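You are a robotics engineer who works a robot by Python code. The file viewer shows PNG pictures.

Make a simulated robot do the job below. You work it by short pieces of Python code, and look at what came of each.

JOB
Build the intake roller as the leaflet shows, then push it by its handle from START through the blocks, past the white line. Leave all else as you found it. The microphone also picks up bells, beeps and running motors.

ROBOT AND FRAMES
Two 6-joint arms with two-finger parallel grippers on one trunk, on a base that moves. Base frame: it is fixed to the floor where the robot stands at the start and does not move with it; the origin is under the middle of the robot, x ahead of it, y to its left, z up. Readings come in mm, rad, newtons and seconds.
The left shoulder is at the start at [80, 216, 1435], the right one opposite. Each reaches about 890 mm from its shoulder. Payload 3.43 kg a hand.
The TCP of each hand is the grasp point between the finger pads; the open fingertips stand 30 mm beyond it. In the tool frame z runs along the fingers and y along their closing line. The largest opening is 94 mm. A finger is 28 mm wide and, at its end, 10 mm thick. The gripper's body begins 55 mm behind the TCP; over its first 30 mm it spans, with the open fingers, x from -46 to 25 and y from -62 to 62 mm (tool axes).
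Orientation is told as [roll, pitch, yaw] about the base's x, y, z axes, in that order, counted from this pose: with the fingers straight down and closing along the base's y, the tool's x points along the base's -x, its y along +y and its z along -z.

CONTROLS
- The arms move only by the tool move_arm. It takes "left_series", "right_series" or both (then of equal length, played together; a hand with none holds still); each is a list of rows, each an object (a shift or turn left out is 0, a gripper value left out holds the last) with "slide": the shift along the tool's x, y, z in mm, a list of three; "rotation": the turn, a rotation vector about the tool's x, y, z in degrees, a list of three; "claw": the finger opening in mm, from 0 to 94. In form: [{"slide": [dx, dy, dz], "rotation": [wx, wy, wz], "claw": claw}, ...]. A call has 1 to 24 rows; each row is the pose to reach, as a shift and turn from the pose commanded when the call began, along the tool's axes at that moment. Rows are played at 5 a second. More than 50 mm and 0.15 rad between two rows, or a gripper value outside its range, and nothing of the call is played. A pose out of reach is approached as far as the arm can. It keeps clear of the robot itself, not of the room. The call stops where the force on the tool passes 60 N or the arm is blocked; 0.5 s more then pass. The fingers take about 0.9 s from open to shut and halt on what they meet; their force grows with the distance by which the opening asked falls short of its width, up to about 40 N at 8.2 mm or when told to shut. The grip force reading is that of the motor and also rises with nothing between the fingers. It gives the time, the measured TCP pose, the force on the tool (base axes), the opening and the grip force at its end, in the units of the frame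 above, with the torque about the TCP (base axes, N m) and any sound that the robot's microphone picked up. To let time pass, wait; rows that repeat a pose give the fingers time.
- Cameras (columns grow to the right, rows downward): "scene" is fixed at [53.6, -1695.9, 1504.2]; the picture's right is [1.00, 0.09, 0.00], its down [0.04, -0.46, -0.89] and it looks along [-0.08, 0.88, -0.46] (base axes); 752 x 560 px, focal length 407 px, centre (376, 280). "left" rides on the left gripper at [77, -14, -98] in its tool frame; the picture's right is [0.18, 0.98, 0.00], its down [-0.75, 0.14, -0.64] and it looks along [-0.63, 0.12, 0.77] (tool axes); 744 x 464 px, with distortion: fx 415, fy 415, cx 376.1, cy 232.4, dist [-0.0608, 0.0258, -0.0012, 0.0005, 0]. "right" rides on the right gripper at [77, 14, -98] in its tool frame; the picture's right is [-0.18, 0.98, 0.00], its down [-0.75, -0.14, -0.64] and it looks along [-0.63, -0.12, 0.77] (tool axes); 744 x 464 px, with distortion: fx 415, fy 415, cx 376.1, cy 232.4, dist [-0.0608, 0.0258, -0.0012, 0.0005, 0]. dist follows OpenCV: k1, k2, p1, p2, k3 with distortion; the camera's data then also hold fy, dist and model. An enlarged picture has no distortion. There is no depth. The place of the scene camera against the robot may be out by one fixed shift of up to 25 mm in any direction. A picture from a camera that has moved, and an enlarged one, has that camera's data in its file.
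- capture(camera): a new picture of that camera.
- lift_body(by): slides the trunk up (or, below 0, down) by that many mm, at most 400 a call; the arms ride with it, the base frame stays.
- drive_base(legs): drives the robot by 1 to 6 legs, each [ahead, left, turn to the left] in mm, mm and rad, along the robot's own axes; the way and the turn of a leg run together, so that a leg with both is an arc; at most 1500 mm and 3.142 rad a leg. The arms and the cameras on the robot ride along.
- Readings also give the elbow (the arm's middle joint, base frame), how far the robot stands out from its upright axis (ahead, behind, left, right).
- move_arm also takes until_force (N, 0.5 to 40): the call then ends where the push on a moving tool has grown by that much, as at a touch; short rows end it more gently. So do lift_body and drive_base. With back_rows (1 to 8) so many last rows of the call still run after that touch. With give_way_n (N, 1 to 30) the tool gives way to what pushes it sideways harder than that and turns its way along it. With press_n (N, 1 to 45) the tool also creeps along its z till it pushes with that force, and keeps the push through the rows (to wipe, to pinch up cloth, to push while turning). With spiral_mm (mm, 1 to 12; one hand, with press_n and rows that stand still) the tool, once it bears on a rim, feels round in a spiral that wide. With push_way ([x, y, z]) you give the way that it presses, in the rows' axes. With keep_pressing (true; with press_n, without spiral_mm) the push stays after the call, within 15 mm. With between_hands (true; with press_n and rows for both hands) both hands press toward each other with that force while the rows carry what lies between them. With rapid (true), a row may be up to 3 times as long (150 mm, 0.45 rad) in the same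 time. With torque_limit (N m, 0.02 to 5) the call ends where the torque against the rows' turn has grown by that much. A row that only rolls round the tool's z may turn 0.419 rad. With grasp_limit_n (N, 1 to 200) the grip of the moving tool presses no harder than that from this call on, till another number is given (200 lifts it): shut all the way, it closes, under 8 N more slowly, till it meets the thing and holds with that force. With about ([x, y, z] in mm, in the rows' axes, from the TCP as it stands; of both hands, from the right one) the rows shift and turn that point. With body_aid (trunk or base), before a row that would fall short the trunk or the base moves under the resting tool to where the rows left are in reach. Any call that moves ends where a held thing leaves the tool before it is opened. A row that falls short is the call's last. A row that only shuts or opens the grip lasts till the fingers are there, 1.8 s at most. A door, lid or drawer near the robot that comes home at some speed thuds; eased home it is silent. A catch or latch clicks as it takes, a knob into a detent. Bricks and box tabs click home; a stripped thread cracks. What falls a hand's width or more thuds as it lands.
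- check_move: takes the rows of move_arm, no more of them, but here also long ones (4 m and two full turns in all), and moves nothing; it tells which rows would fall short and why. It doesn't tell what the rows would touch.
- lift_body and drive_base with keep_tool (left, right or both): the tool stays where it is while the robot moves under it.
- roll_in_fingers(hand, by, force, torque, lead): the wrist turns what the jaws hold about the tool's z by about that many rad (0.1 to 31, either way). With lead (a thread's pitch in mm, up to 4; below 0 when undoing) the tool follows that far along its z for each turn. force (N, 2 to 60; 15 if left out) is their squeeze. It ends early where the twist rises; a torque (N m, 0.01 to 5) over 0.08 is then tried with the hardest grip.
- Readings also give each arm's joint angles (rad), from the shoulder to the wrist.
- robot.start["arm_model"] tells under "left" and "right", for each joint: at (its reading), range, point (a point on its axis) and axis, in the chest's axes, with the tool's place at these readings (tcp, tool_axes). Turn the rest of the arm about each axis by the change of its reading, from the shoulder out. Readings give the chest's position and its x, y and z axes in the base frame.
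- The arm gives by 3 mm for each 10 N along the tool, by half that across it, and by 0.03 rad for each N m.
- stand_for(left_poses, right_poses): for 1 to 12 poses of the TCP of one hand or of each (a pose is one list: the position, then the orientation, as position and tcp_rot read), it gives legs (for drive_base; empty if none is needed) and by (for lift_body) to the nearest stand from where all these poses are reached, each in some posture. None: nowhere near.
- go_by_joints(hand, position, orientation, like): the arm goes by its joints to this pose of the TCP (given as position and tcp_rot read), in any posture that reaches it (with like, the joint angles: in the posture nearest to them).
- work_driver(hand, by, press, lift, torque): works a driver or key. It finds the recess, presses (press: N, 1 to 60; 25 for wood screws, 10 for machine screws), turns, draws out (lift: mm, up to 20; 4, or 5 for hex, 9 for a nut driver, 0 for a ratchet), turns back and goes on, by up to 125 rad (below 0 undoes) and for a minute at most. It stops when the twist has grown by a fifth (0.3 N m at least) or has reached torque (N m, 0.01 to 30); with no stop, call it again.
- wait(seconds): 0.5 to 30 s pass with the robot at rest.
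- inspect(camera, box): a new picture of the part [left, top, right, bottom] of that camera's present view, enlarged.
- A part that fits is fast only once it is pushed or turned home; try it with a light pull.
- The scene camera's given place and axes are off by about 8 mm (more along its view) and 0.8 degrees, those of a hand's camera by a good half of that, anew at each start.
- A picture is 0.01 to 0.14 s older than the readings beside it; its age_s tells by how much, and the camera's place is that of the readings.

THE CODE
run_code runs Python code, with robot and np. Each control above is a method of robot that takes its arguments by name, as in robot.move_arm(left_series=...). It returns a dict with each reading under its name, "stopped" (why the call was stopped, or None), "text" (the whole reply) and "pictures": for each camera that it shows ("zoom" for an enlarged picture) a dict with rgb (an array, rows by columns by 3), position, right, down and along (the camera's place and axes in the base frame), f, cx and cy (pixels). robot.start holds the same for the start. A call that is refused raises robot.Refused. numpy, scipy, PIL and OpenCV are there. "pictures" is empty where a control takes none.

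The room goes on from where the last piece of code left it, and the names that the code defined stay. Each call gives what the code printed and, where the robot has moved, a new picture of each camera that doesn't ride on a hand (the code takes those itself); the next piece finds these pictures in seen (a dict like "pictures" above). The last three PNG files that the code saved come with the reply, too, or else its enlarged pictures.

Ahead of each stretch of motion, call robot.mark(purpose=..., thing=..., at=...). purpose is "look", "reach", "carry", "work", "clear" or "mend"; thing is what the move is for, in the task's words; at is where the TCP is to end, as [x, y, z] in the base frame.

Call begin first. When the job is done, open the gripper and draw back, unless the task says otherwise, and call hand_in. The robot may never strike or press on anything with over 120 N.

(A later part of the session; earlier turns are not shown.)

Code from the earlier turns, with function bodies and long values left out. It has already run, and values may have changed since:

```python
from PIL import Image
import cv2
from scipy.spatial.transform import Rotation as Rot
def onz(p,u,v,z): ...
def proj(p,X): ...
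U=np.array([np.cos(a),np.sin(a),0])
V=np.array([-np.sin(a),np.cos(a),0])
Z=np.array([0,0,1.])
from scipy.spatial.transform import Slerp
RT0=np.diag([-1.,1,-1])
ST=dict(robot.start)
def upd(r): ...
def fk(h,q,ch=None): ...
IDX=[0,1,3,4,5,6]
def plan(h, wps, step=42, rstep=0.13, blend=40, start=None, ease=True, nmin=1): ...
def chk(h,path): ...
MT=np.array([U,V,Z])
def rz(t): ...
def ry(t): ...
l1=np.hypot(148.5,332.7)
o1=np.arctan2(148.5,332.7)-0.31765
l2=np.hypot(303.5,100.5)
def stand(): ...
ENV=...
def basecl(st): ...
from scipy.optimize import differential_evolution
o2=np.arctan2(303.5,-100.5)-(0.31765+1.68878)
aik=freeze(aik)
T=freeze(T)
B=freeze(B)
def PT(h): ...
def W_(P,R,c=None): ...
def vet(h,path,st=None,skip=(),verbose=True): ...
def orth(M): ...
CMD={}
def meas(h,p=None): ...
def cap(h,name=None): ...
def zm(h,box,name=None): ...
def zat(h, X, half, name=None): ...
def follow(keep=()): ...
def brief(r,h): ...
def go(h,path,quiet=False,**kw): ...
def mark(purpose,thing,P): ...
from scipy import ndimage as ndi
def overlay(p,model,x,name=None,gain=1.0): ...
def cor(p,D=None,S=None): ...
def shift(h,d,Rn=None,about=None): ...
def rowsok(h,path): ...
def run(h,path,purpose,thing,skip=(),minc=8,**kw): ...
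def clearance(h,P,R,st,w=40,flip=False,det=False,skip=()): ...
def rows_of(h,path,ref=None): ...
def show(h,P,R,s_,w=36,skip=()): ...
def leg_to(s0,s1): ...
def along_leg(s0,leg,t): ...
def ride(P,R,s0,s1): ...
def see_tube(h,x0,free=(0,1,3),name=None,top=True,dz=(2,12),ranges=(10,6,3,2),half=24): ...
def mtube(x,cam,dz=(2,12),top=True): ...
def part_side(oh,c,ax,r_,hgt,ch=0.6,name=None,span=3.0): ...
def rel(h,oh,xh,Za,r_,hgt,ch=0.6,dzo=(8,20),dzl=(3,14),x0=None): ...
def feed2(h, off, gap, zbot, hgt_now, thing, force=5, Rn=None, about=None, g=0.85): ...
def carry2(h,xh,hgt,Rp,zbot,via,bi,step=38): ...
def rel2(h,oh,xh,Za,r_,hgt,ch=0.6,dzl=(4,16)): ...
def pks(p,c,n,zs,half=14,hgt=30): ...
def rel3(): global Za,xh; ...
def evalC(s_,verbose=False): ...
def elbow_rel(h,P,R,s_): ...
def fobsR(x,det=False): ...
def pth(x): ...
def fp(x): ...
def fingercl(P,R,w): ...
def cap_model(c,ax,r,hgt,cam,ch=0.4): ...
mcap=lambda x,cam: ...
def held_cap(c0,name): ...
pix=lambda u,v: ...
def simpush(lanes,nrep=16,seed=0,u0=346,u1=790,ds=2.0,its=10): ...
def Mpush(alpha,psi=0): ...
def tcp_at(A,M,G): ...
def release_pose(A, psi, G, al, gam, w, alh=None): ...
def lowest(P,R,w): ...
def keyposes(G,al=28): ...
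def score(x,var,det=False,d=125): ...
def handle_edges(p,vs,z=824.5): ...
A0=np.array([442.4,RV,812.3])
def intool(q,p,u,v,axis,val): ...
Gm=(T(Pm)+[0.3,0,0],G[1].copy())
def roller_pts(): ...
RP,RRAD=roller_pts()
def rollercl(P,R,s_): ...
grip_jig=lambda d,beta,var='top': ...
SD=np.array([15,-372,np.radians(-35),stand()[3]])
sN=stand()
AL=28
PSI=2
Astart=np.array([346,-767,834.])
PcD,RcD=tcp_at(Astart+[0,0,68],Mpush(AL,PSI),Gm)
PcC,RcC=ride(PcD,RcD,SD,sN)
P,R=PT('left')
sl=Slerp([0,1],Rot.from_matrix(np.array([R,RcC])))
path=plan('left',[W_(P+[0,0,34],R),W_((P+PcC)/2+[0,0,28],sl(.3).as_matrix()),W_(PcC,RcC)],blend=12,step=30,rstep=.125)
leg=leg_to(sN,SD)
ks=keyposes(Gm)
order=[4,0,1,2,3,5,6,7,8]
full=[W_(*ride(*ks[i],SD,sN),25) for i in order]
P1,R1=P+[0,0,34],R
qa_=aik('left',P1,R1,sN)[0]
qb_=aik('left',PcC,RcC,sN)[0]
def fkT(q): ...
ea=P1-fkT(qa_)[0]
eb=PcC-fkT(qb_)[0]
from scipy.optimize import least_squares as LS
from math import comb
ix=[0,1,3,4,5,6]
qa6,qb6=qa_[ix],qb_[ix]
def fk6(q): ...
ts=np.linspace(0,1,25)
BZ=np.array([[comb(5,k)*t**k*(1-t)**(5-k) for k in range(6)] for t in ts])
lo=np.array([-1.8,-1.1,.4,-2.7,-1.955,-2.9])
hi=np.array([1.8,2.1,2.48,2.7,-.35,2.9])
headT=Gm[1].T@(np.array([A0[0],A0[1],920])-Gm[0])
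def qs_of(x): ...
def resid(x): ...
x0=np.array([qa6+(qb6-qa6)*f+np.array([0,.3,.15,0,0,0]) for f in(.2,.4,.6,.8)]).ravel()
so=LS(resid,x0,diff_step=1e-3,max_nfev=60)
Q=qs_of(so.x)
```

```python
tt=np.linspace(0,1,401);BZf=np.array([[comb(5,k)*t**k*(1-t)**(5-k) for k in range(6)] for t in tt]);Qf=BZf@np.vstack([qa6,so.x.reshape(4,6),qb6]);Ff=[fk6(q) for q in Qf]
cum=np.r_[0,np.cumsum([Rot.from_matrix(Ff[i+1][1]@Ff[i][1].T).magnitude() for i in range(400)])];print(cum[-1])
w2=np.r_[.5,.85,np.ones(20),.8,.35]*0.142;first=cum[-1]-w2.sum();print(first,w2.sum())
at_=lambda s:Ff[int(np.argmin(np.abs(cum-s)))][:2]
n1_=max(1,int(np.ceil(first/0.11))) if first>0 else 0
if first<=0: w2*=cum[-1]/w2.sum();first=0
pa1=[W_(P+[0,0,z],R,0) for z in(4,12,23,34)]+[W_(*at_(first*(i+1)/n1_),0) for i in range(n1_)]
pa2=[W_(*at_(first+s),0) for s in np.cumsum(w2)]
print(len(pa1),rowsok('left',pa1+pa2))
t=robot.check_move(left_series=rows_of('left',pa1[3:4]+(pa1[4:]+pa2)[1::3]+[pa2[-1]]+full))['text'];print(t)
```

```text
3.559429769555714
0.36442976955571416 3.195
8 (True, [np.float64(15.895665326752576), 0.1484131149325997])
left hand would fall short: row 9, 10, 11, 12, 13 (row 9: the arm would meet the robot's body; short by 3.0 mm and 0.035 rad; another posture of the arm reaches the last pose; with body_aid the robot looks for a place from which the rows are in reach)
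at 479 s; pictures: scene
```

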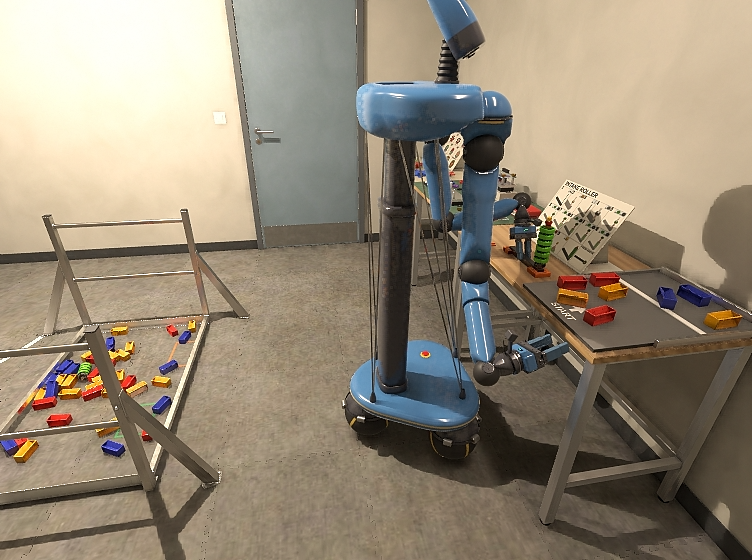

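```python
def score2(x,det=False):
    s_=np.array([x[0],x[1],np.radians(x[2]),sN[3]]);b=basecl(s_);worst=min(b/100,.6);qs=[]
    for P_,R_ in ks:
        q,mar,viol,S_,E,Wr,fd,ud=aik('left',P_,R_,s_)
        worst=min(worst,mar,q[3]-.35,-viol/20 if viol else 9,(-q[5]-.17),(q[0]+.8)*2+.2,-1 if q[6]>1.5 else 9);qs.append(np.round(q[IDX],2).tolist())
    if det:
        print(np.round(x),'worst',round(worst,2),'base',round(b))
        for q in qs: print('    ',q)
    return -min(worst,.22)+np.hypot(x[0]-15,x[1]+271)/5000+abs(x[2])/600
so2=differential_evolution(score2,[(-200,160),(-750,-300),(-70,10)],seed=0,maxiter=40,popsize=10,polish=False);score2(so2.x,True)
SD=np.array([so2.x[0],so2.x[1],np.radians(so2.x[2]),sN[3]])
PcC,RcC=ride(PcD,RcD,SD,sN);qb_=aik('left',PcC,RcC,sN)[0];qb6=qb_[ix];print(PcC,qb6)
x0=np.array([qa6+(qb6-qa6)*f+np.array([0,.3,.15,0,0,0]) for f in(.2,.4,.6,.8)]).ravel()
so=LS(resid,x0,diff_step=1e-3,max_nfev=60);Q=qs_of(so.x);print(so.cost)
for q in Q[::2]:
    P2,R2,E,Wr=fk6(q);print(np.round(q,2).tolist(),np.round(P2),'wheels',np.round(P2+R2@headT),rollercl(P2,R2,sN),round(clearance('left',P2,R2,sN,26,det=True)[3]['leaf']))
full=[W_(*ride(*ks[i],SD,sN),25) for i in order]
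print(robot.check_move(left_series=rows_of('left',[W_(*fk6(q)[:2],0) for q in Q[::2]]+full))['text'])
```

```text
[ -76. -440.  -35.] worst 0.22 base 231
     [-0.79, -0.27, 1.98, -0.62, -0.4, -0.49]
     [-0.35, -0.14, 1.86, 0.55, -0.4, -1.67]
     [-0.05, 0.12, 1.57, 1.02, -0.59, -2.15]
     [0.12, 0.5, 1.02, 1.33, -0.69, -2.53]
     [-0.79, -0.24, 2.18, -0.41, -0.6, -0.73]
     [0.11, 0.47, 1.0, 1.46, -0.64, -2.78]
     [0.11, 0.48, 1.05, 1.24, -0.69, -2.68]
     [0.09, 0.5, 1.09, 0.97, -0.75, -2.58]
     [0.04, 0.53, 1.11, 0.65, -0.82, -2.49]
[ 445.3 -345.2  960.5] [-0.8 -0.2  2.2 -0.4 -0.6 -0.7]
68.80745939335877
[-0.3, 0.1, 2.0, 0.43, -1.95, 2.05] [ 442. -245.  872.] wheels [ 443. -369.  955.] {'rail': 53, 'table': 36, 'jig': 16, 'bodyx': 401} 139
[-0.34, 0.12, 2.04, 0.35, -1.86, 1.82] [ 468. -256.  892.] wheels [ 427. -378.  967.] {'rail': 50, 'table': 48, 'jig': 27, 'bodyx': 371} 132
[-0.37, 0.13, 2.08, 0.28, -1.75, 1.59] [ 489. -267.  912.] wheels [ 411. -382.  968.] {'rail': 52, 'blocks': 54, 'table': 54, 'jig': 33, 'bodyx': 343} 128
[-0.41, 0.13, 2.11, 0.2, -1.65, 1.36] [ 505. -279.  931.] wheels [ 400. -380.  958.] {'rail': 52, 'blocks': 52, 'table': 54, 'jig': 34, 'bodyx': 320} 130
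[-0.45, 0.12, 2.13, 0.13, -1.54, 1.12] [ 517. -290.  950.] wheels [ 394. -374.  942.] {'rail': 51, 'blocks': 51, 'table': 52, 'jig': 32, 'bodyx': 301} 136
[-0.5, 0.11, 2.16, 0.06, -1.43, 0.9] [ 524. -301.  967.] wheels [ 396. -362.  922.] {'rail': 52, 'blocks': 54, 'table': 49, 'jig': 31, 'bodyx': 293} 136
[-0.54, 0.09, 2.17, -0.01, -1.31, 0.67] [ 526. -312.  981.] wheels [ 405. -346.  903.] {'rail': 54, 'table': 47, 'jig': 34, 'bodyx': 297} 139
[-0.59, 0.06, 2.18, -0.07, -1.2, 0.44] [ 524. -322.  992.] wheels [ 419. -326.  886.] {'table': 48, 'jig': 33, 'bodyx': 311} 147
[-0.63, 0.02, 2.19, -0.14, -1.08, 0.21] [ 517. -331.  998.] wheels [ 436. -303.  876.] {'table': 49, 'jig': 30, 'bodyx': 332} 156
[-0.68, -0.03, 2.2, -0.21, -0.97, -0.02] [ 505. -338.  998.] wheels [ 454. -278.  872.] {'leaf': 56, 'table': 43, 'jig': 41, 'bodyx': 356} 165
[-0.72, -0.09, 2.19, -0.28, -0.85, -0.25] [ 490. -344.  993.] wheels [ 469. -253.  876.] {'leaf': 52, 'table': 45, 'jig': 36, 'bodyx': 379} 177
[-0.76, -0.16, 2.19, -0.35, -0.72, -0.48] [ 470. -346.  980.] wheels [ 479. -231.  887.] {'leaf': 56, 'table': 57, 'jig': 37, 'bodyx': 398} 191
[-0.8, -0.25, 2.17, -0.43, -0.59, -0.71] [ 445. -345.  960.] wheels [ 482. -213.  902.] {'jig': 55, 'bodyx': 365} 202
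every row is in reach
at 479 s; pictures: scene
```

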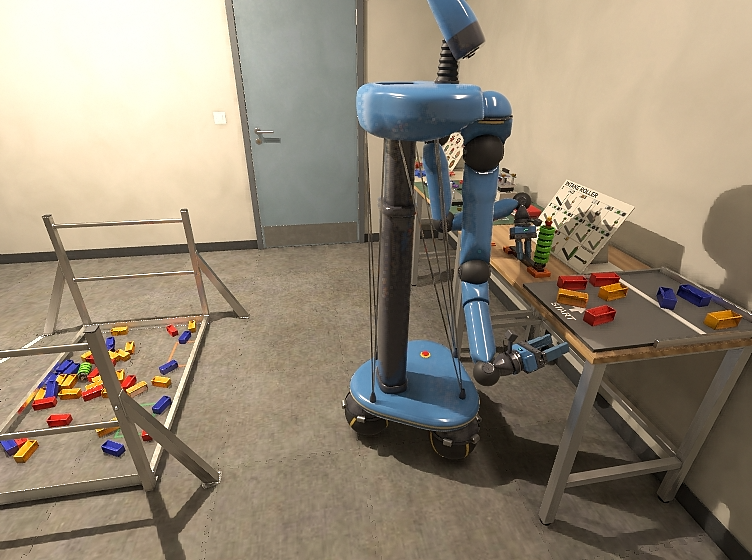

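```python
Qf=BZf@np.vstack([qa6,so.x.reshape(4,6),qb6]);Ff=[fk6(q) for q in Qf]
cum=np.r_[0,np.cumsum([Rot.from_matrix(Ff[i+1][1]@Ff[i][1].T).magnitude() for i in range(400)])]
w2=np.r_[.5,.85,np.ones(20),.8,.35]*0.139;first=cum[-1]-w2.sum();print(cum[-1],first)
at_=lambda s:Ff[int(np.argmin(np.abs(cum-s)))][:2]
n1_=max(1,int(np.ceil(first/0.11)))
pa1=[W_(P+[0,0,z],R,0) for z in(4,12,23,34)]+[W_(*at_(first*(i+1)/n1_),0) for i in range(n1_)]
pa2=[W_(*at_(first+s),0) for s in np.cumsum(w2)];pa2[-1]=W_(PcC,RcC,0)
print(len(pa1),rowsok('left',pa1+pa2))
ref=cap('left')['rgb'].copy()
if rowsok('left',pa1+pa2)[0]:
    run('left',pa1,'carry','intake roller',skip=('jig',))
    print('F',T(ST['left_wrist_force']),'M',np.round(T(ST['left_ft_torque']),3).tolist())
    p=cap('left','a.png');ps=zat('scene',B(442,-300,920),170,'b.png')
```

```text
3.6157540701932493 0.48825407019324896
9 (True, [np.float64(13.405895252092215), 0.14505520203992667])
left 9 rows; joint margin 0.06 (3, '[-0.3   0.1   2.    0.43 -1.95  2.05]') reach viol 0 {'table': (42, 0)}
chest moved [1.2 1.9 0.7]
left t 481.8 stop None | meas [ 481.9 -262.   905. ] meas-cmd [0.7 1.  0.9] [-0.1 -0.1  0.1] F [ 0.2  0.7 -4.7] w 24.6 gf 39.9
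  > stops so far: 1
F [ 0.2  0.7 -4.7] M [0.324, -0.138, 0.03]
at 482 s; pictures: scene, a.png, b.png
```

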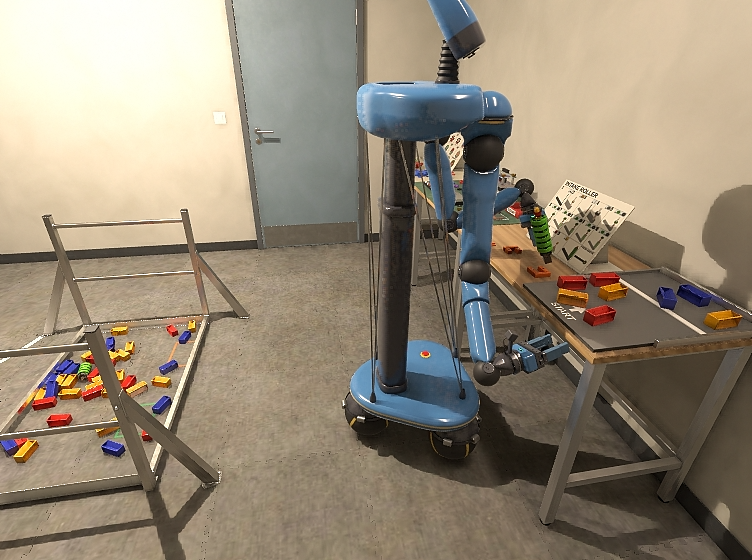

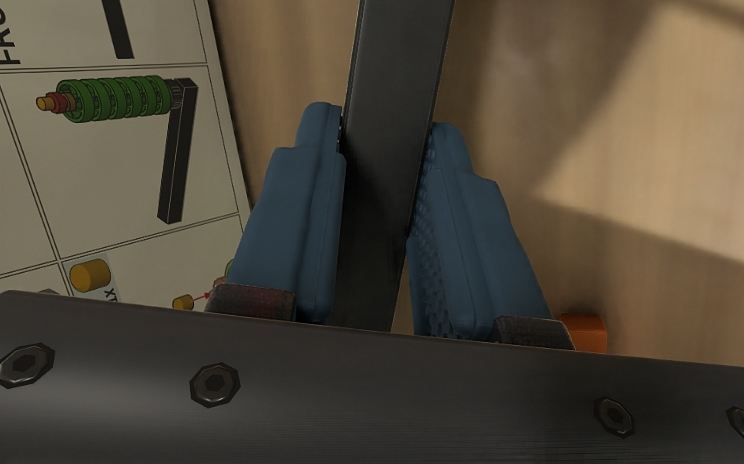

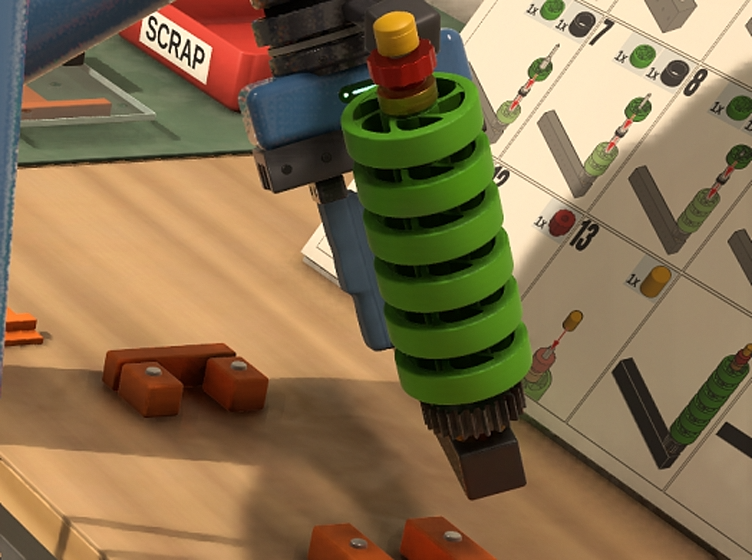

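```python
def roller_frame(p,x):
    # x: rotation vector (deg, jig axes) about the pad centre, then shift; returns function jig coords -> base coords
    Pt_,Rt_=T(p['P']),MT@p['R'];C_=np.array([A0[0],Gm[0][1]-8,815.]);Qr=Rot.from_rotvec(np.radians(x[:3])).as_matrix();M=Rt_@Gm[1].T
    return lambda X:((((np.atleast_2d(X)-C_)@Qr.T+C_+x[3:6]-Gm[0])@M.T+Pt_)@MT)
WZ=[(986.9-23.1*k,986.9-23.1*k-14.75) for k in range(6)]
def roller_model(f,cam,wheels=True,hv=None):
    Ps=[];Ts=[];o=f(np.array([A0[0],A0[1],0.]))[0];ax=f(np.array([A0[0],A0[1],1.]))[0]-o
    if wheels:
        for (z1,z0),r_ in [(w,27.0) for w in WZ]+[((1026,1015),8.0),((996,989),11.5)]:
            for z in np.linspace(z0+2.5,z1-2.5,3):
                c=o+ax*z;w=cam-c;w-=ax*(w@ax);dd=np.linalg.norm(w);w/=dd;n=np.cross(ax,w)
                for sg in(1,-1): Ps.append(c+r_*(sg*n*np.sqrt(1-(r_/dd)**2)+w*r_/dd));Ts.append(ax)
    if hv is not None:
        for v in hv:
            for du in(-11.9,11.9): c=f(np.array([442.6+du,v,824.3]))[0];Ps.append(c);Ts.append(f(np.array([442.6+du,v+1,824.3]))[0]-c)
    return np.array(Ps),np.array(Ts)
pl=cap('left');f=roller_frame(pl,np.zeros(6))
overlay(pl,lambda x,cam:roller_model(f,cam,False,np.linspace(-305,-205,21)),None,'a.png',1.0)
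im=overlay(ps,lambda x,cam:roller_model(f,cam),None,None,1.0)
for c in [(A0[0]+du,-390,A0[2]+dz) for du in(-12,12) for dz in(-12,12)]+[(A0[0],A0[1],1026)]: cv2.circle(im,tuple(int(k) for k in proj(cor(ps),f(np.array(c))[0])),3,(0,255,255),-1)
Image.fromarray(im).save('b.png');Image.fromarray(np.hstack([ref[:,250:520],pl['rgb'][:,250:520]])).save('c.png')
```

```text
at 482 s; pictures: a.png, b.png, c.png
```

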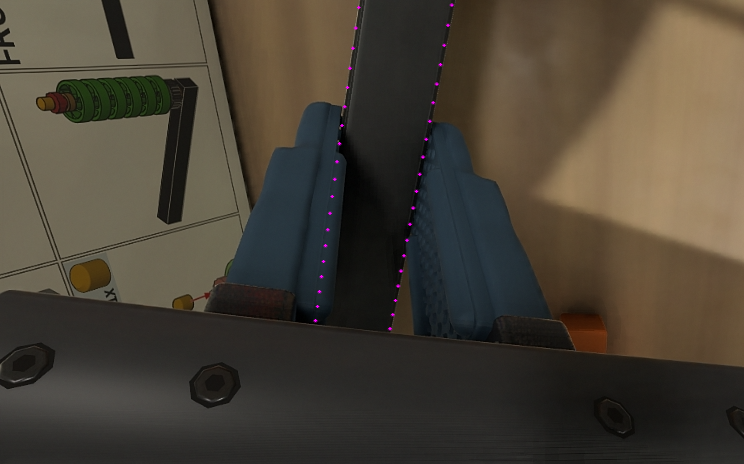

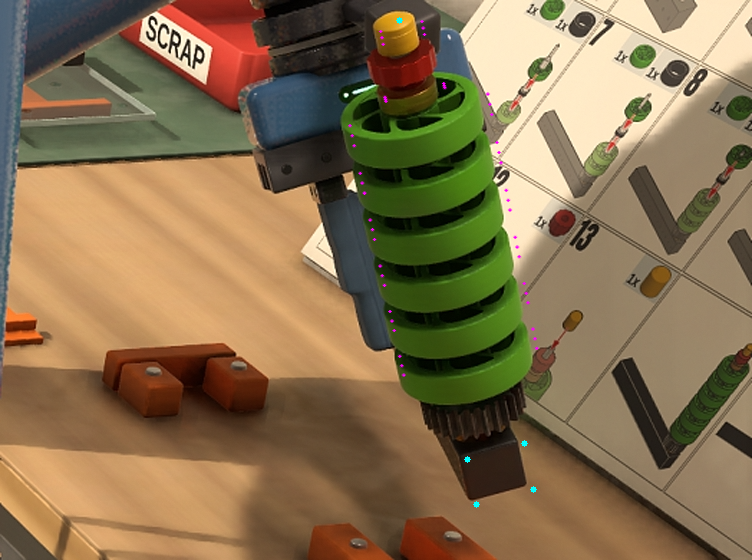

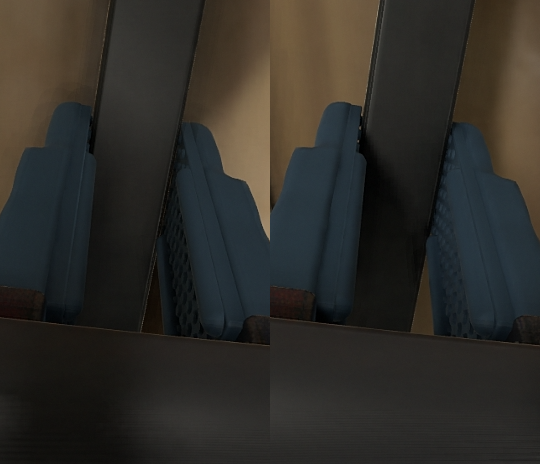

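```python
run('left',pa2,'carry','intake roller',skip=('jig',))
print('F',T(ST['left_wrist_force']),'M',np.round(T(ST['left_ft_torque']),3).tolist())
def look_roller(A,half=170,x=None):
    pl=cap('left');f=roller_frame(pl,np.zeros(6) if x is None else x)
    overlay(pl,lambda x,cam:roller_model(f,cam,False,np.linspace(-305,-205,21)),None,'a.png',1.0)
    ps=zat('scene',f(np.array([A0[0],A0[1]+40,900.]))[0],half)
    im=overlay(ps,lambda x,cam:roller_model(f,cam),None,None,1.0)
    for c in [(A0[0]+du,v,A0[2]+dz) for du in(-12,12) for dz in(-12,12) for v in(-390,-148)]+[(A0[0],A0[1],1026)]: cv2.circle(im,tuple(int(k) for k in proj(cor(ps),f(np.array(c))[0])),2,(0,255,255),-1)
    Image.fromarray(im).save('b.png');return pl,ps
pl,ps=look_roller(None)
```

```text
left 24 rows; joint margin 0.24 (0, '[-0.37  0.13  2.08  0.29 -1.77  1.62]') reach viol 0 {}
left t 487.1 stop None | meas [ 446.8 -344.5  959.1] meas-cmd [ 1.5  0.7 -1.4] [-0.2  0.1  0.2] F [ 0.4 -0.7 -3.9] w 24.6 gf 40.0
  > stops so far: 1
F [ 0.4 -0.7 -3.9] M [-0.312, 0.145, 0.02]
at 487 s; pictures: scene, a.png, b.png
```

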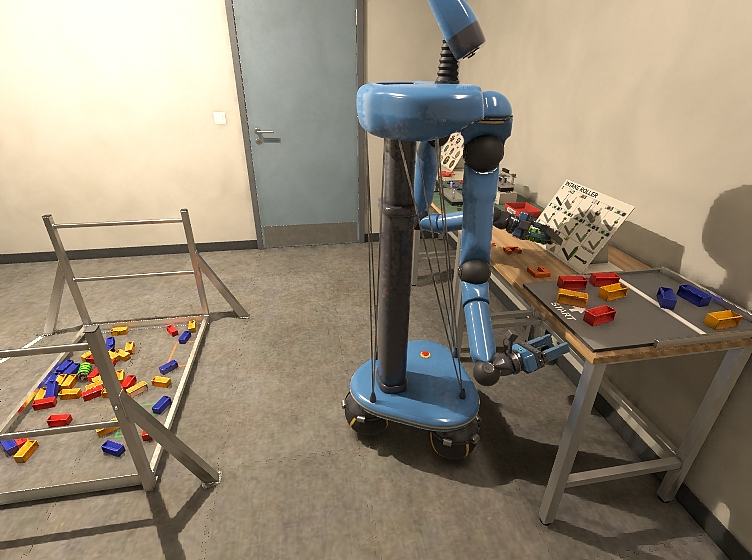

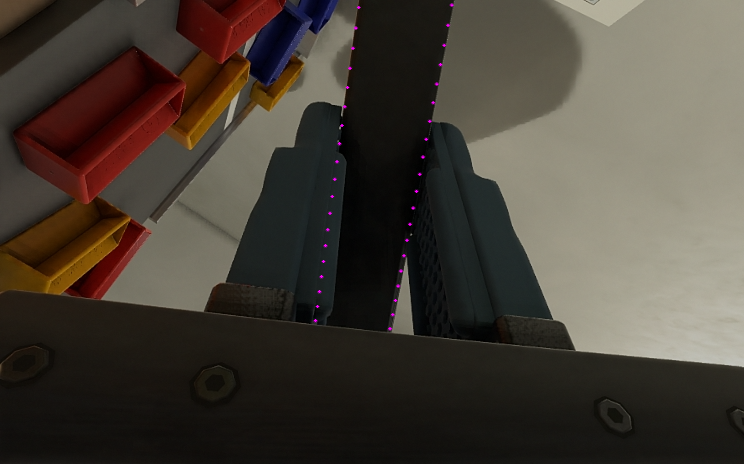

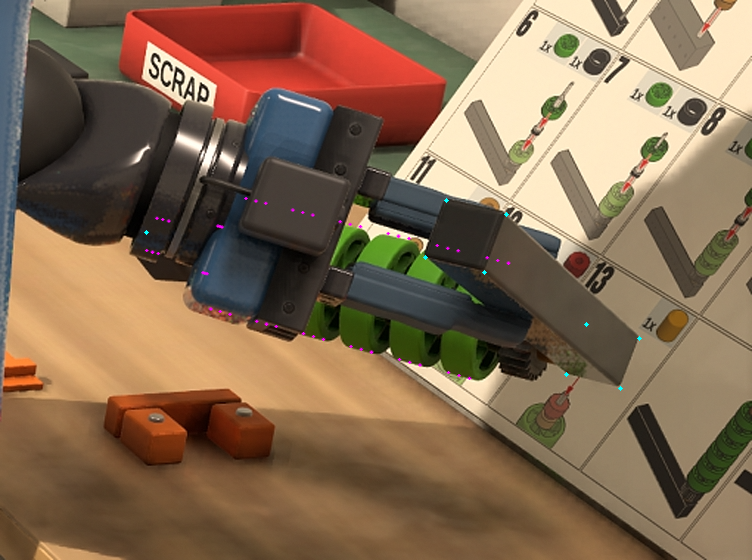

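```python
s0=stand();SD[3]=s0[3];leg=leg_to(s0,SD);print(leg);okk=True
for t_ in np.linspace(0,1,9):
    s_=along_leg(s0,leg,t_);P2,R2=ride(*PT('left'),s0,s_);P3,R3=ride(*PT('right'),s0,s_);rc=rollercl(P2,R2,s_);hc=min(clearance('left',P2,R2,s_,26,det=True)[3].values());tc=clearance('right',P3,R3,s_,70,det=True)[3]['table']
    print(np.round(P2),rc,round(hc),round(basecl(s_)),np.round(P3),round(tc));okk&=min(rc.values())>20 and hc>25 and tc>40
if okk:
    mark('carry','intake roller',B(*PcD))
    r=upd(robot.drive_base(legs=[leg]));follow();brief(r,'left');s=stand();print(s,np.degrees(s[2]))
    CMD['left']=meas('left');CMD['right']=meas('right');print(PT('left')[0],PcD)
    pl,ps=look_roller(None,190);p=cap('right','c.png')
```

```text
[-38.86901034856086, -188.8144095184152, -0.614324203741909]
[ 445. -345.  960.] {'jig': 55, 'bodyx': 363} 96 169 [ 237. -794.  794.] 80
[ 433. -401.  960.] {'bodyx': 363} 96 169 [ 191. -833.  794.] 124
[ 416. -457.  960.] {'blocks': 52, 'jig': 55, 'bodyx': 363} 96 171 [ 142. -869.  794.] 169
[ 396. -510.  960.] {'rail': 55, 'blocks': 31, 'jig': 55, 'bodyx': 363} 99 174 [  90. -900.  794.] 218
[ 371. -562.  960.] {'blocks': 29, 'jig': 55, 'bodyx': 363} 90 181 [  36. -927.  794.] 268
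[ 342. -612.  960.] {'blocks': 29, 'bodyx': 363} 94 190 [ -19. -950.  794.] 322
[ 310. -660.  960.] {'blocks': 29, 'bodyx': 363} 107 201 [ -77. -969.  794.] 378
[ 274. -705.  960.] {'blocks': 29, 'bodyx': 363} 111 215 [-135. -984.  794.] 410
[ 234. -747.  960.] {'blocks': 42, 'bodyx': 363} 126 231 [-195. -993.  794.] 444
left t 489.0 stop None | meas [ 232.1 -749.5  960. ] meas-cmd [1.1 0.6 0.5] [ 0.  -0.1  0.3] F [-1.1  0.2 -5.3] w 24.6 gf 39.8
  > stops so far: 1
[ -78.6 -442.7   -0.6 1284.7] -34.68671275577986
[ 232.1 -749.5  960. ] [ 236.4 -746.2  960.5]
at 490 s; pictures: scene, a.png, b.png, c.png
```

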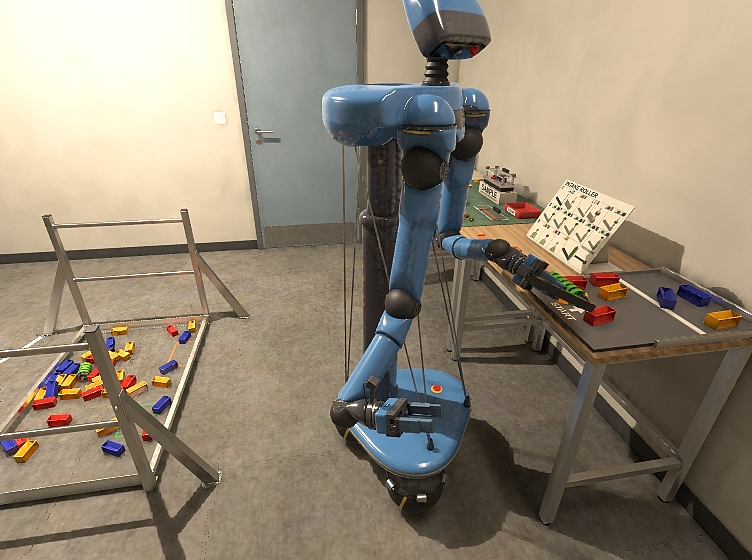

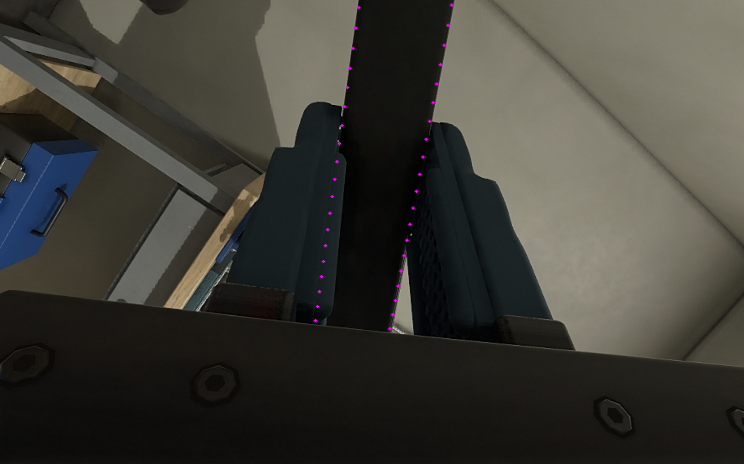

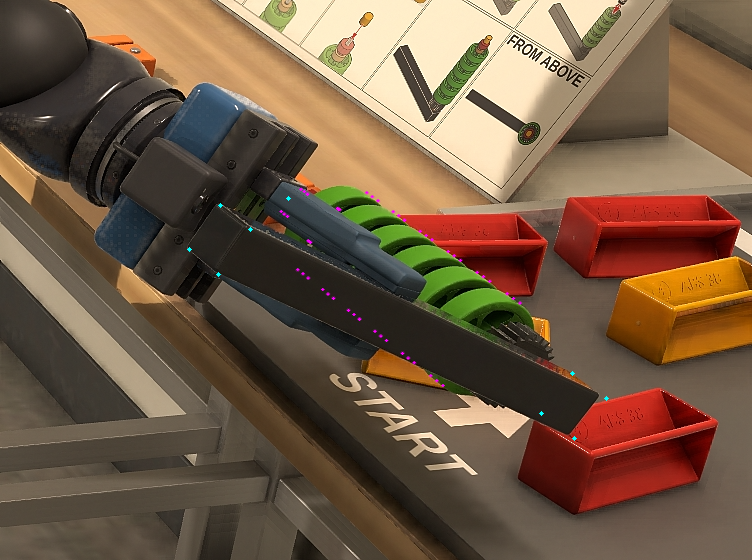

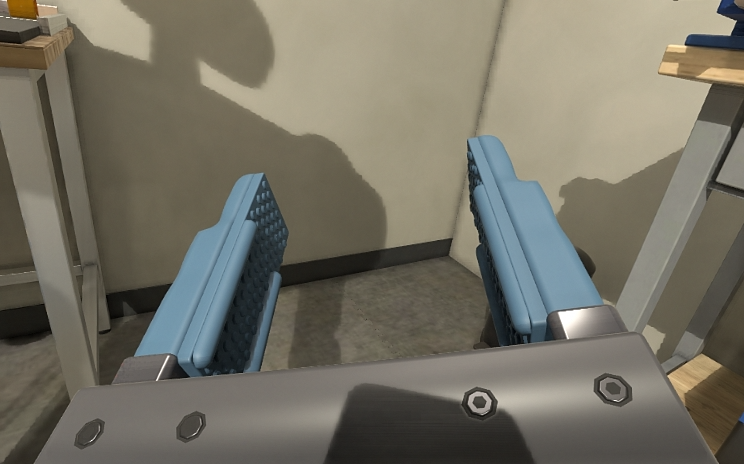

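```python
Astart=np.array([351,-767,834.]);Ps_,Rs_=tcp_at(Astart,Mpush(AL,PSI),Gm)
r=upd(robot.wait(seconds=0.5)) if False else None
path=plan('left',[W_(Ps_+[0,0,45],Rs_,0),W_(Ps_+[0,0,8],Rs_,0)],step=22,blend=10)
run('left',path,'carry','intake roller',minc=15);F0=T(ST['left_wrist_force']);M0=T(ST['left_ft_torque']);print(F0,M0)
r=go('left',[W_(Ps_+[0,0,z],Rs_,0) for z in(6.5,5,3.5,2,0.5,-1,-2.5,-4,-5.5)],until_force=3.0)
print(PT('left')[0]-Ps_,'M',np.round(T(ST['left_ft_torque']),3).tolist())
pl,ps=look_roller(None,170)
```

```text
left 5 rows; joint margin 0.41 (0, '[-0.79 -0.26  2.15 -0.44 -0.57 -0.7 ]') reach viol 0 {}
chest moved [2.3 3.6 1. ]
left t 490.8 stop None | meas [ 243.7 -745.8  901.2] meas-cmd [2.4 0.3 0.7] [-0.1  0.3  0.1] F [-0.2 -0.9 -4.5] w 24.6 gf 40.0
  > stops so far: 1
[-0.2 -0.9 -4.5] [-0.2  0.3 -0. ]
left t 492.3 stop stopped in row 5 (left hand): the force on the tool changed by as much as was asked; the commanded pose now lies on the row's line, as far along as the tool got | meas [ 243.1 -744.3  897.2] meas-cmd [0. 0. 0.] [ 0.2 -0.2 -0.2] F [-0.1 -1.  -2.3] w 24.6 gf 39.9
  > stops so far: 1
  > stopped in row 5 (left hand): the force on the tool changed by as much as was asked; the commanded pose now lies on the row's line, as far along as the tool got
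[1.7 1.8 4.7] M [-0.044, 0.097, -0.06]
at 492 s; pictures: scene, a.png, b.png
```

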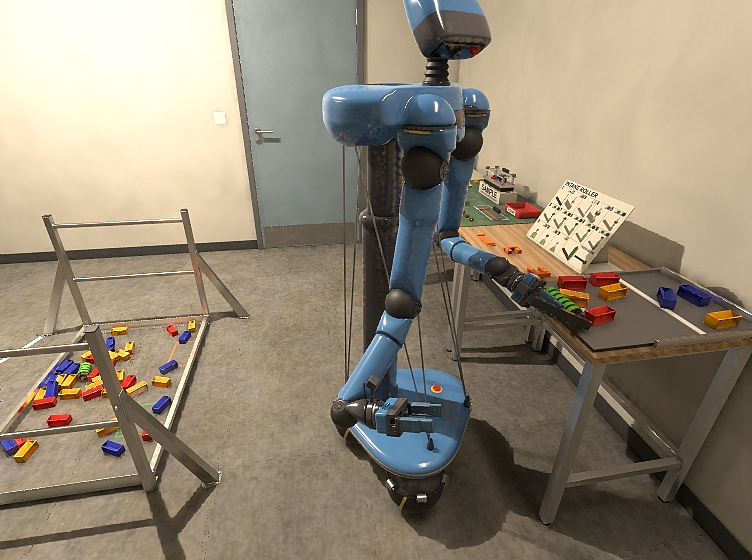

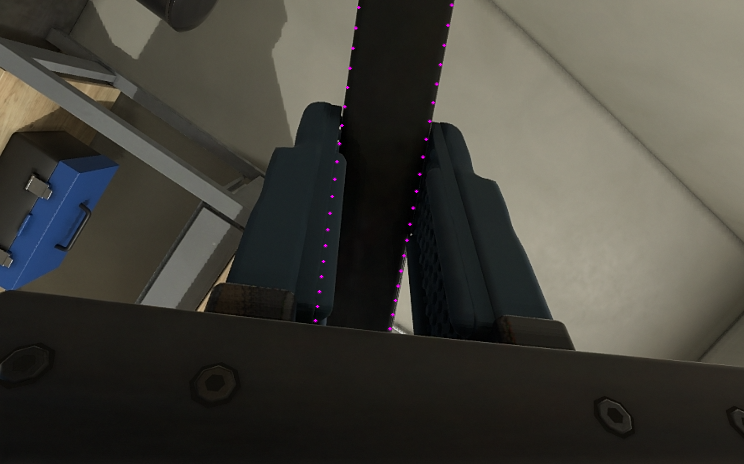

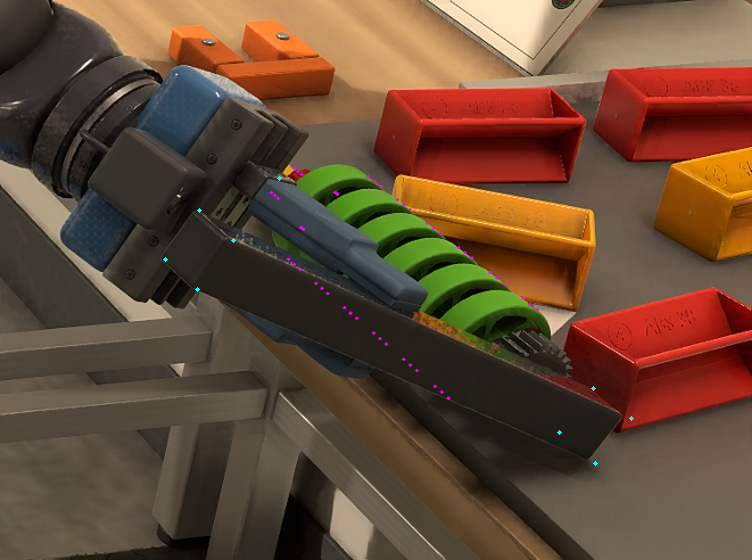

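```python
P,R=PT('left');Pstart=P.copy();dirn=np.array([1,0.035,0])
ds_=np.r_[4,np.arange(15,240.1,15)]
path=[W_(P+dirn*d_+[0,0,-1.3],R,0) for d_ in ds_]
run('left',path,'work','intake roller',minc=8,skip=('blocks','table'),until_force=8)
print('M',np.round(T(ST['left_ft_torque']),3).tolist())
pl,ps=look_roller(None,170);ps2=zm('scene',[515,255,752,375],'c.png')
```

```text
left 17 rows; joint margin 0.58 (0, '[-0.75 -0.27  1.99 -0.53 -0.39 -0.58]') reach viol 0 {'rail': (40, 5)}
left t 502.3 stop None | meas [ 482.4 -736.4  896.3] meas-cmd [-0.7 -0.5  0.4] [ 0.1 -0.3 -0.3] F [-0.9 -1.8  1.1] w 24.6 gf 40.2
  > stops so far: 1
M [0.121, -0.224, -0.15]
at 502 s; pictures: scene, a.png, b.png, c.png
```

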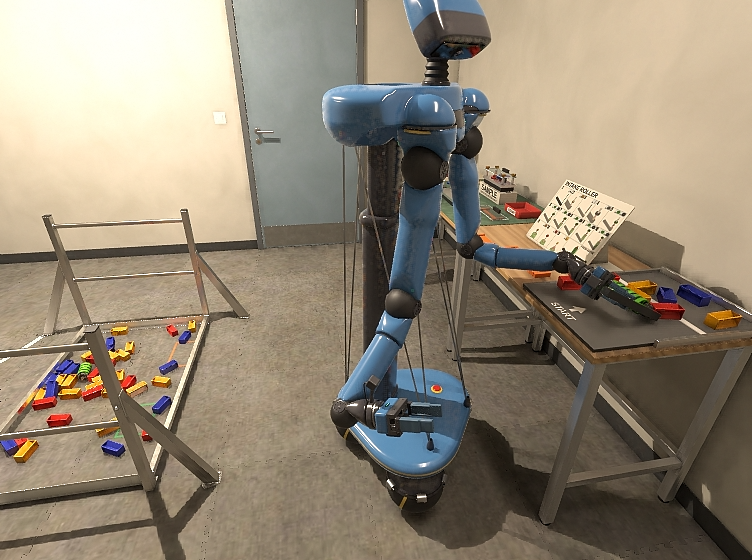

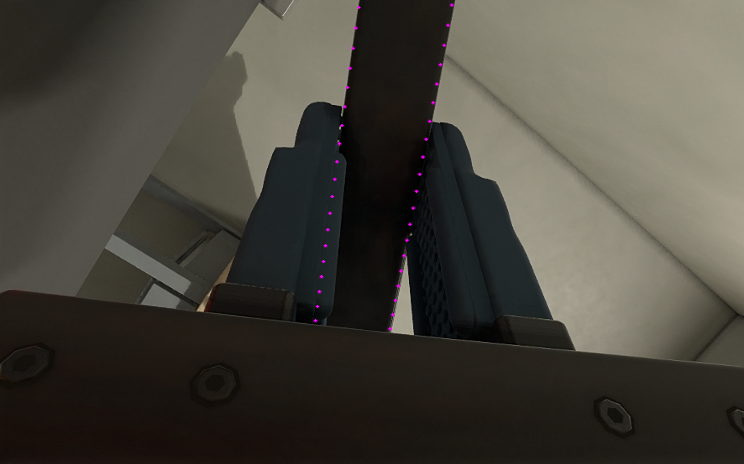

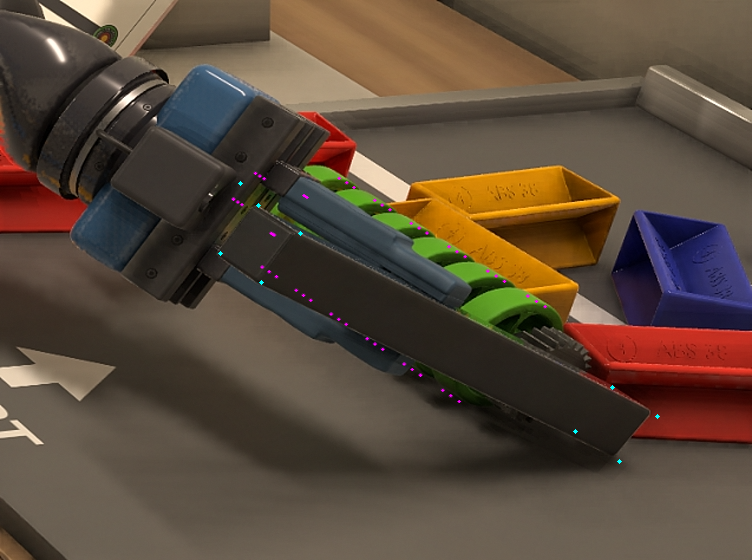

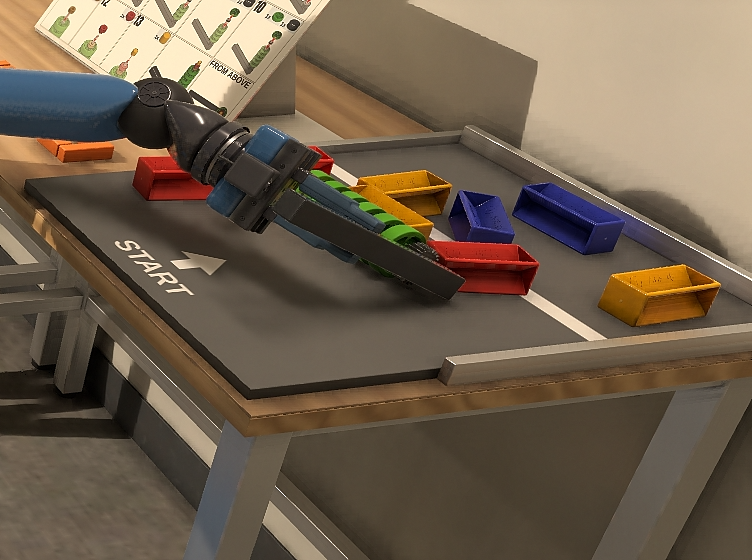

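```python
qb=cor(ps);qa=cor(ps2);zt=844
y2=np.array([T(onz(qb,u,v,zt))[:2] for u,v in[(411,184),(555,165),(620,199),(470,222)]]);print('y2',np.round(y2).tolist())
y1=np.array([T(onz(qb,u,v,zt))[:2] for u,v in[(440,198),(579,286),(530,293)]]);print('y1',np.round(y1).tolist())
r1=np.array([T(onz(qa,u,v,zt))[:2] for u,v in[(426,240),(517,242),(539,262),(447,261)]]);print('r1',np.round(r1).tolist())
def fitrect(pts,long=(0,1)):
    d=pts[long[1]]-pts[long[0]];return np.r_[pts.mean(0)+[3,1],np.degrees(np.arctan2(d[1],d[0]))]
d=y1[0]-y1[1];d/=np.linalg.norm(d);y1c=(y1[0]+y1[1])/2+np.array([-d[1],d[0]])*19
BL0=np.array([np.r_[y1c+[3,1],np.degrees(np.arctan2(d[1],d[0]))],fitrect(r1),fitrect(y2),[622,-502,-6],[494,-504,-10],[739,-658,55],[846,-659,90],[801,-804,0]],float);print(np.round(BL0))
Anow=PT('left')[0]+PT('left')[1]@Gm[1].T@(A0-Gm[0]);print('axle',Anow)
vh=Anow[1];lanes=[(vh,vh+k) for k in(-25,-12,0,6,15,28)]
reach,posf,angf=simpush(lanes,nrep=24,ds=1.5,its=10,u0=585,u1=800,seed=2)
for l,rr in zip(lanes,reach): print(np.round(l),np.percentile(rr,[0,10,25,50,75,100]).astype(int).tolist())
```

```text
y2 [[659.0, -569.0], [746.0, -563.0], [750.0, -600.0], [659.0, -609.0]]
y1 [[663.0, -585.0], [663.0, -672.0], [635.0, -674.0]]
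r1 [[630.0, -699.0], [718.0, -718.0], [707.0, -755.0], [619.0, -739.0]]
[[ 647. -627.   90.]
 [ 671. -727.  -12.]
 [ 706. -584.    4.]
 [ 622. -502.   -6.]
 [ 494. -504.  -10.]
 [ 739. -658.   55.]
 [ 846. -659.   90.]
 [ 801. -804.    0.]]
axle [ 592.7 -756.8  837.4]
[-757. -782.] [651, 651, 651, 651, 677, 800]
[-757. -769.] [651, 651, 651, 651, 736, 775]
[-757. -757.] [651, 651, 651, 652, 760, 800]
[-757. -751.] [651, 651, 651, 651, 760, 800]
[-757. -742.] [651, 651, 651, 760, 760, 760]
[-757. -729.] [651, 651, 757, 760, 760, 760]
at 502 s; pictures: none, as the robot has not moved
```

```python
P,R=PT('left');ab=Gm[1].T@(A0+[0,0,110]-Gm[0]);path=[]
ds_=np.r_[4,np.arange(15,178,13.5)]
for d_ in ds_:
    Rn=rz(np.radians(-1.6*d_/ds_[-1]))@R;Pn,_=shift('left',dirn*d_+[0,0,0.3],Rn,ab);path.append(W_(Pn,Rn,0))
c,mm,vv=vet('left',path,skip=('blocks','table'));t=chk('left',path)
if c>15 and 'every row' in t:
    mark('work','intake roller',path[-1][0]);r=go('left',path,until_force=5)
    Anow=T(meas('left')[0])+MT@meas('left')[1]@Gm[1].T@(A0-Gm[0]);print('axle',Anow,'M',np.round(T(ST['left_ft_torque']),3).tolist())
    pl,ps=look_roller(None,170);ps2=zm('scene',[570,255,752,365],'c.png')
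```

```text
left 14 rows; joint margin 0.45 (13, '[ 0.15  0.51  1.01  1.34 -0.74 -2.55]') reach viol 0 {'rail': (40, 0)}
every row is in reach
left t 509.6 stop stopped in row 14 (left hand): the force on the tool changed by as much as was asked; the commanded pose now lies on the row's line, as far along as the tool got | meas [ 638.4 -729.7  895.2] meas-cmd [0. 0. 0.] [-0.1 -0.6  0.1] F [-1.4 -2.1  0.7] w 24.6 gf 40.4
  > stops so far: 1
  > stopped in row 14 (left hand): the force on the tool changed by as much as was asked; the commanded pose now lies on the row's line, as far along as the tool got
axle [ 748.1 -753.6  838. ] M [0.206, -0.186, -0.01]
at 510 s; pictures: scene, a.png, b.png, c.png
```

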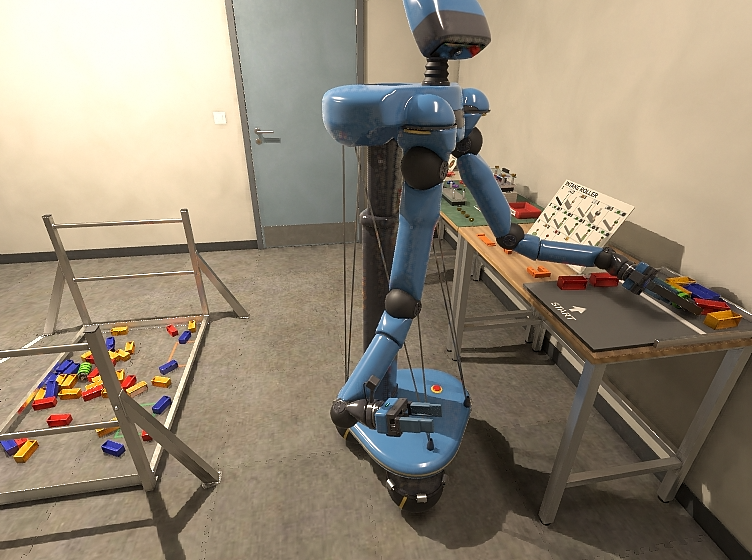

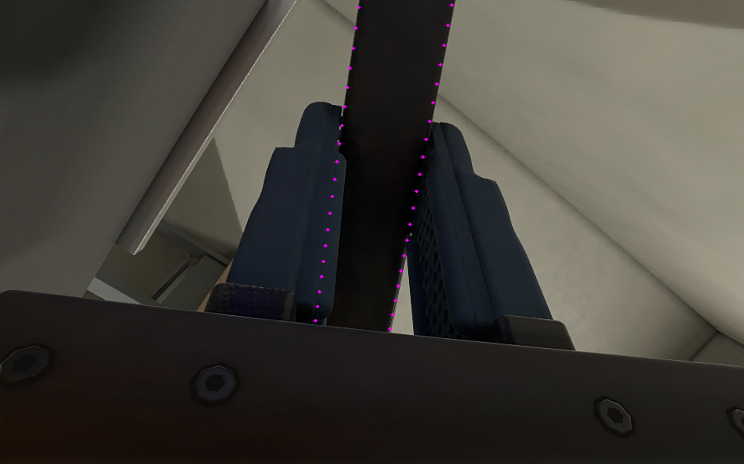

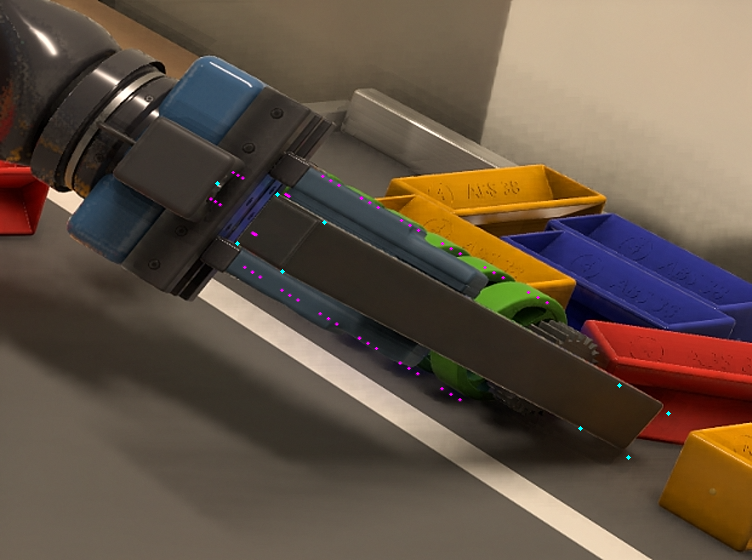

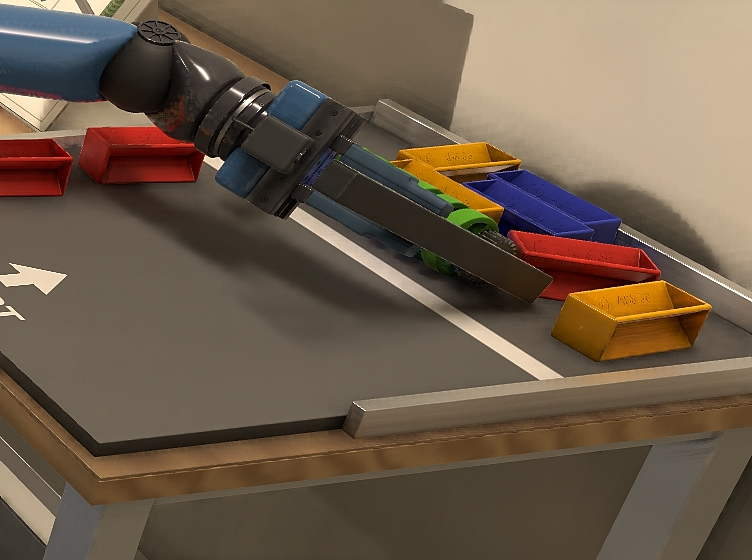

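```python
MATZ=810.0;qb=cor(ps)
e=T(onz(qb,642,427.5,827));print('handle front',e,'-> axle u',e[0]-21*np.cos(np.radians(28)))
print('line far edge',[np.round(T(onz(qb,u,v,MATZ)),1) for u,v in[(644,558),(468,443),(213,279)]],'near edge',[np.round(T(onz(qb,u,v,MATZ)),1) for u,v in[(597,558),(400,430),(197,296)]])
im=ps['rgb'].copy();ss=np.arange(680,740,.2)
for v in(-800,-740,-690):
    uv=proj(qb,np.outer(ss,U)+v*V+MATZ*Z);g=ndi.map_coordinates(im[:,:,1].astype(float),[uv[:,1],uv[:,0]],order=1);d=np.gradient(ndi.gaussian_filter1d(g,3));print(v,round(ss[d.argmax()],1),round(ss[d.argmin()],1))
print('rail top',[np.round(T(onz(qb,u,v,830))) for u,v in[(357,90),(470,150)]],'y2 end',[np.round(T(onz(qb,u,v,848))) for u,v in[(546,164),(606,199),(389,181)]])
print('r3',[np.round(T(onz(cor(ps2),u,v,848))) for u,v in[(88,127),(111,143)]],[np.round(T(onz(cor(ps2),u,v,810))) for u,v in[(101,183),(196,182)]])
```

```text
handle front [ 770.6 -759.   827. ] -> axle u 752.0739015326025
line far edge [array([ 711.6, -824.1,  810. ]), array([ 713.4, -734.7,  810. ]), array([ 714.4, -584.9,  810. ])] near edge [array([ 692.3, -820.8,  810. ]), array([ 692.3, -720.2,  810. ]), array([ 694. , -598.4,  810. ])]
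-800 693.8 714.2
-740 694.0 714.4
-690 694.2 714.6
rail top [array([ 915., -445.,  830.]), array([ 916., -518.,  830.])] y2 end [array([ 904., -568.,  848.]), array([ 900., -605.,  848.]), array([ 811., -571.,  848.])]
r3 [array([ 576., -484.,  848.]), array([ 576., -516.,  848.])] [array([ 576., -518.,  810.]), array([ 660., -530.,  810.])]
at 510 s; pictures: none, as the robot has not moved
```

```python
P,R=PT('left');sN=stand();Mnow=R@Gm[1].T;psi=np.degrees(np.arctan2(-Mnow[0,2],Mnow[1,2]));aln=np.degrees(np.arcsin(Mnow[2,1]));Am=P+Mnow@(A0-Gm[0]);print(psi,aln,Am)
Ae=Am+[0.3,0,0.6]
st1=[W_(*tcp_at(Ae,Mpush(al,psi),Gm),0) for al in(26.5,24,22.3)]
Po_,Ro_=tcp_at(Ae,Mpush(22.3,psi),Gm);At=np.r_[Ae[:2],837.]
for al,gam in[(13,10),(10.5,20),(8,28),(6,35),(5,40),(4.5,40),(4,40)]:
    P_,R_=release_pose(At,psi,Gm,al,gam,56);print(al,gam,np.round(P_),'lowest',round(lowest(P_,R_,56),1),end=' ');show('left',P_,R_,sN,60)
print('open',np.round(Po_),round(lowest(Po_,Ro_,56),1));show('left',Po_,Ro_,sN,60)
```

```text
0.4000000000000111 28.00000000000001 [ 747.5 -753.5  836.7]
13 10 [ 631. -735.  882.] lowest 24.5 [0.11, 0.44, 1.11, 1.2, -0.71, -2.73] mar 0.27 viol 0 {'rail': 31, 'blocks': 5, 'table': 39}
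10.5 20 [ 630. -740.  878.] lowest 20.7 [0.08, 0.46, 1.15, 0.94, -0.78, -2.6] mar 0.4 viol 0 {'rail': 31, 'blocks': 17, 'table': 38}
8 28 [ 628. -745.  872.] lowest 13.9 [0.06, 0.48, 1.17, 0.75, -0.83, -2.53] mar 0.47 viol 0 {'rail': 28, 'blocks': 24, 'table': 35}
6 35 [ 627. -748.  868.] lowest 7.9 [0.03, 0.5, 1.17, 0.6, -0.88, -2.48] mar 0.52 viol 0 {'rail': 25, 'blocks': 31, 'table': 32}
5 40 [ 626. -751.  865.] lowest 4.7 [0.01, 0.52, 1.17, 0.49, -0.92, -2.44] mar 0.56 viol 0 {'rail': 24, 'blocks': 36, 'table': 32}
4.5 40 [ 626. -751.  864.] lowest 3.6 [0.01, 0.52, 1.17, 0.49, -0.91, -2.45] mar 0.55 viol 0 {'rail': 23, 'blocks': 35, 'table': 30}
4 40 [ 626. -751.  863.] lowest 2.5 [0.01, 0.52, 1.17, 0.49, -0.9, -2.46] mar 0.54 viol 0 {'rail': 22, 'blocks': 35, 'table': 29}
open [ 633. -730.  885.] 22.7
[0.12, 0.44, 1.07, 1.4, -0.69, -2.69] mar 0.31 viol 0 {'rail': 27, 'blocks': 0, 'table': 35}
at 510 s; pictures: none, as the robot has not moved
```

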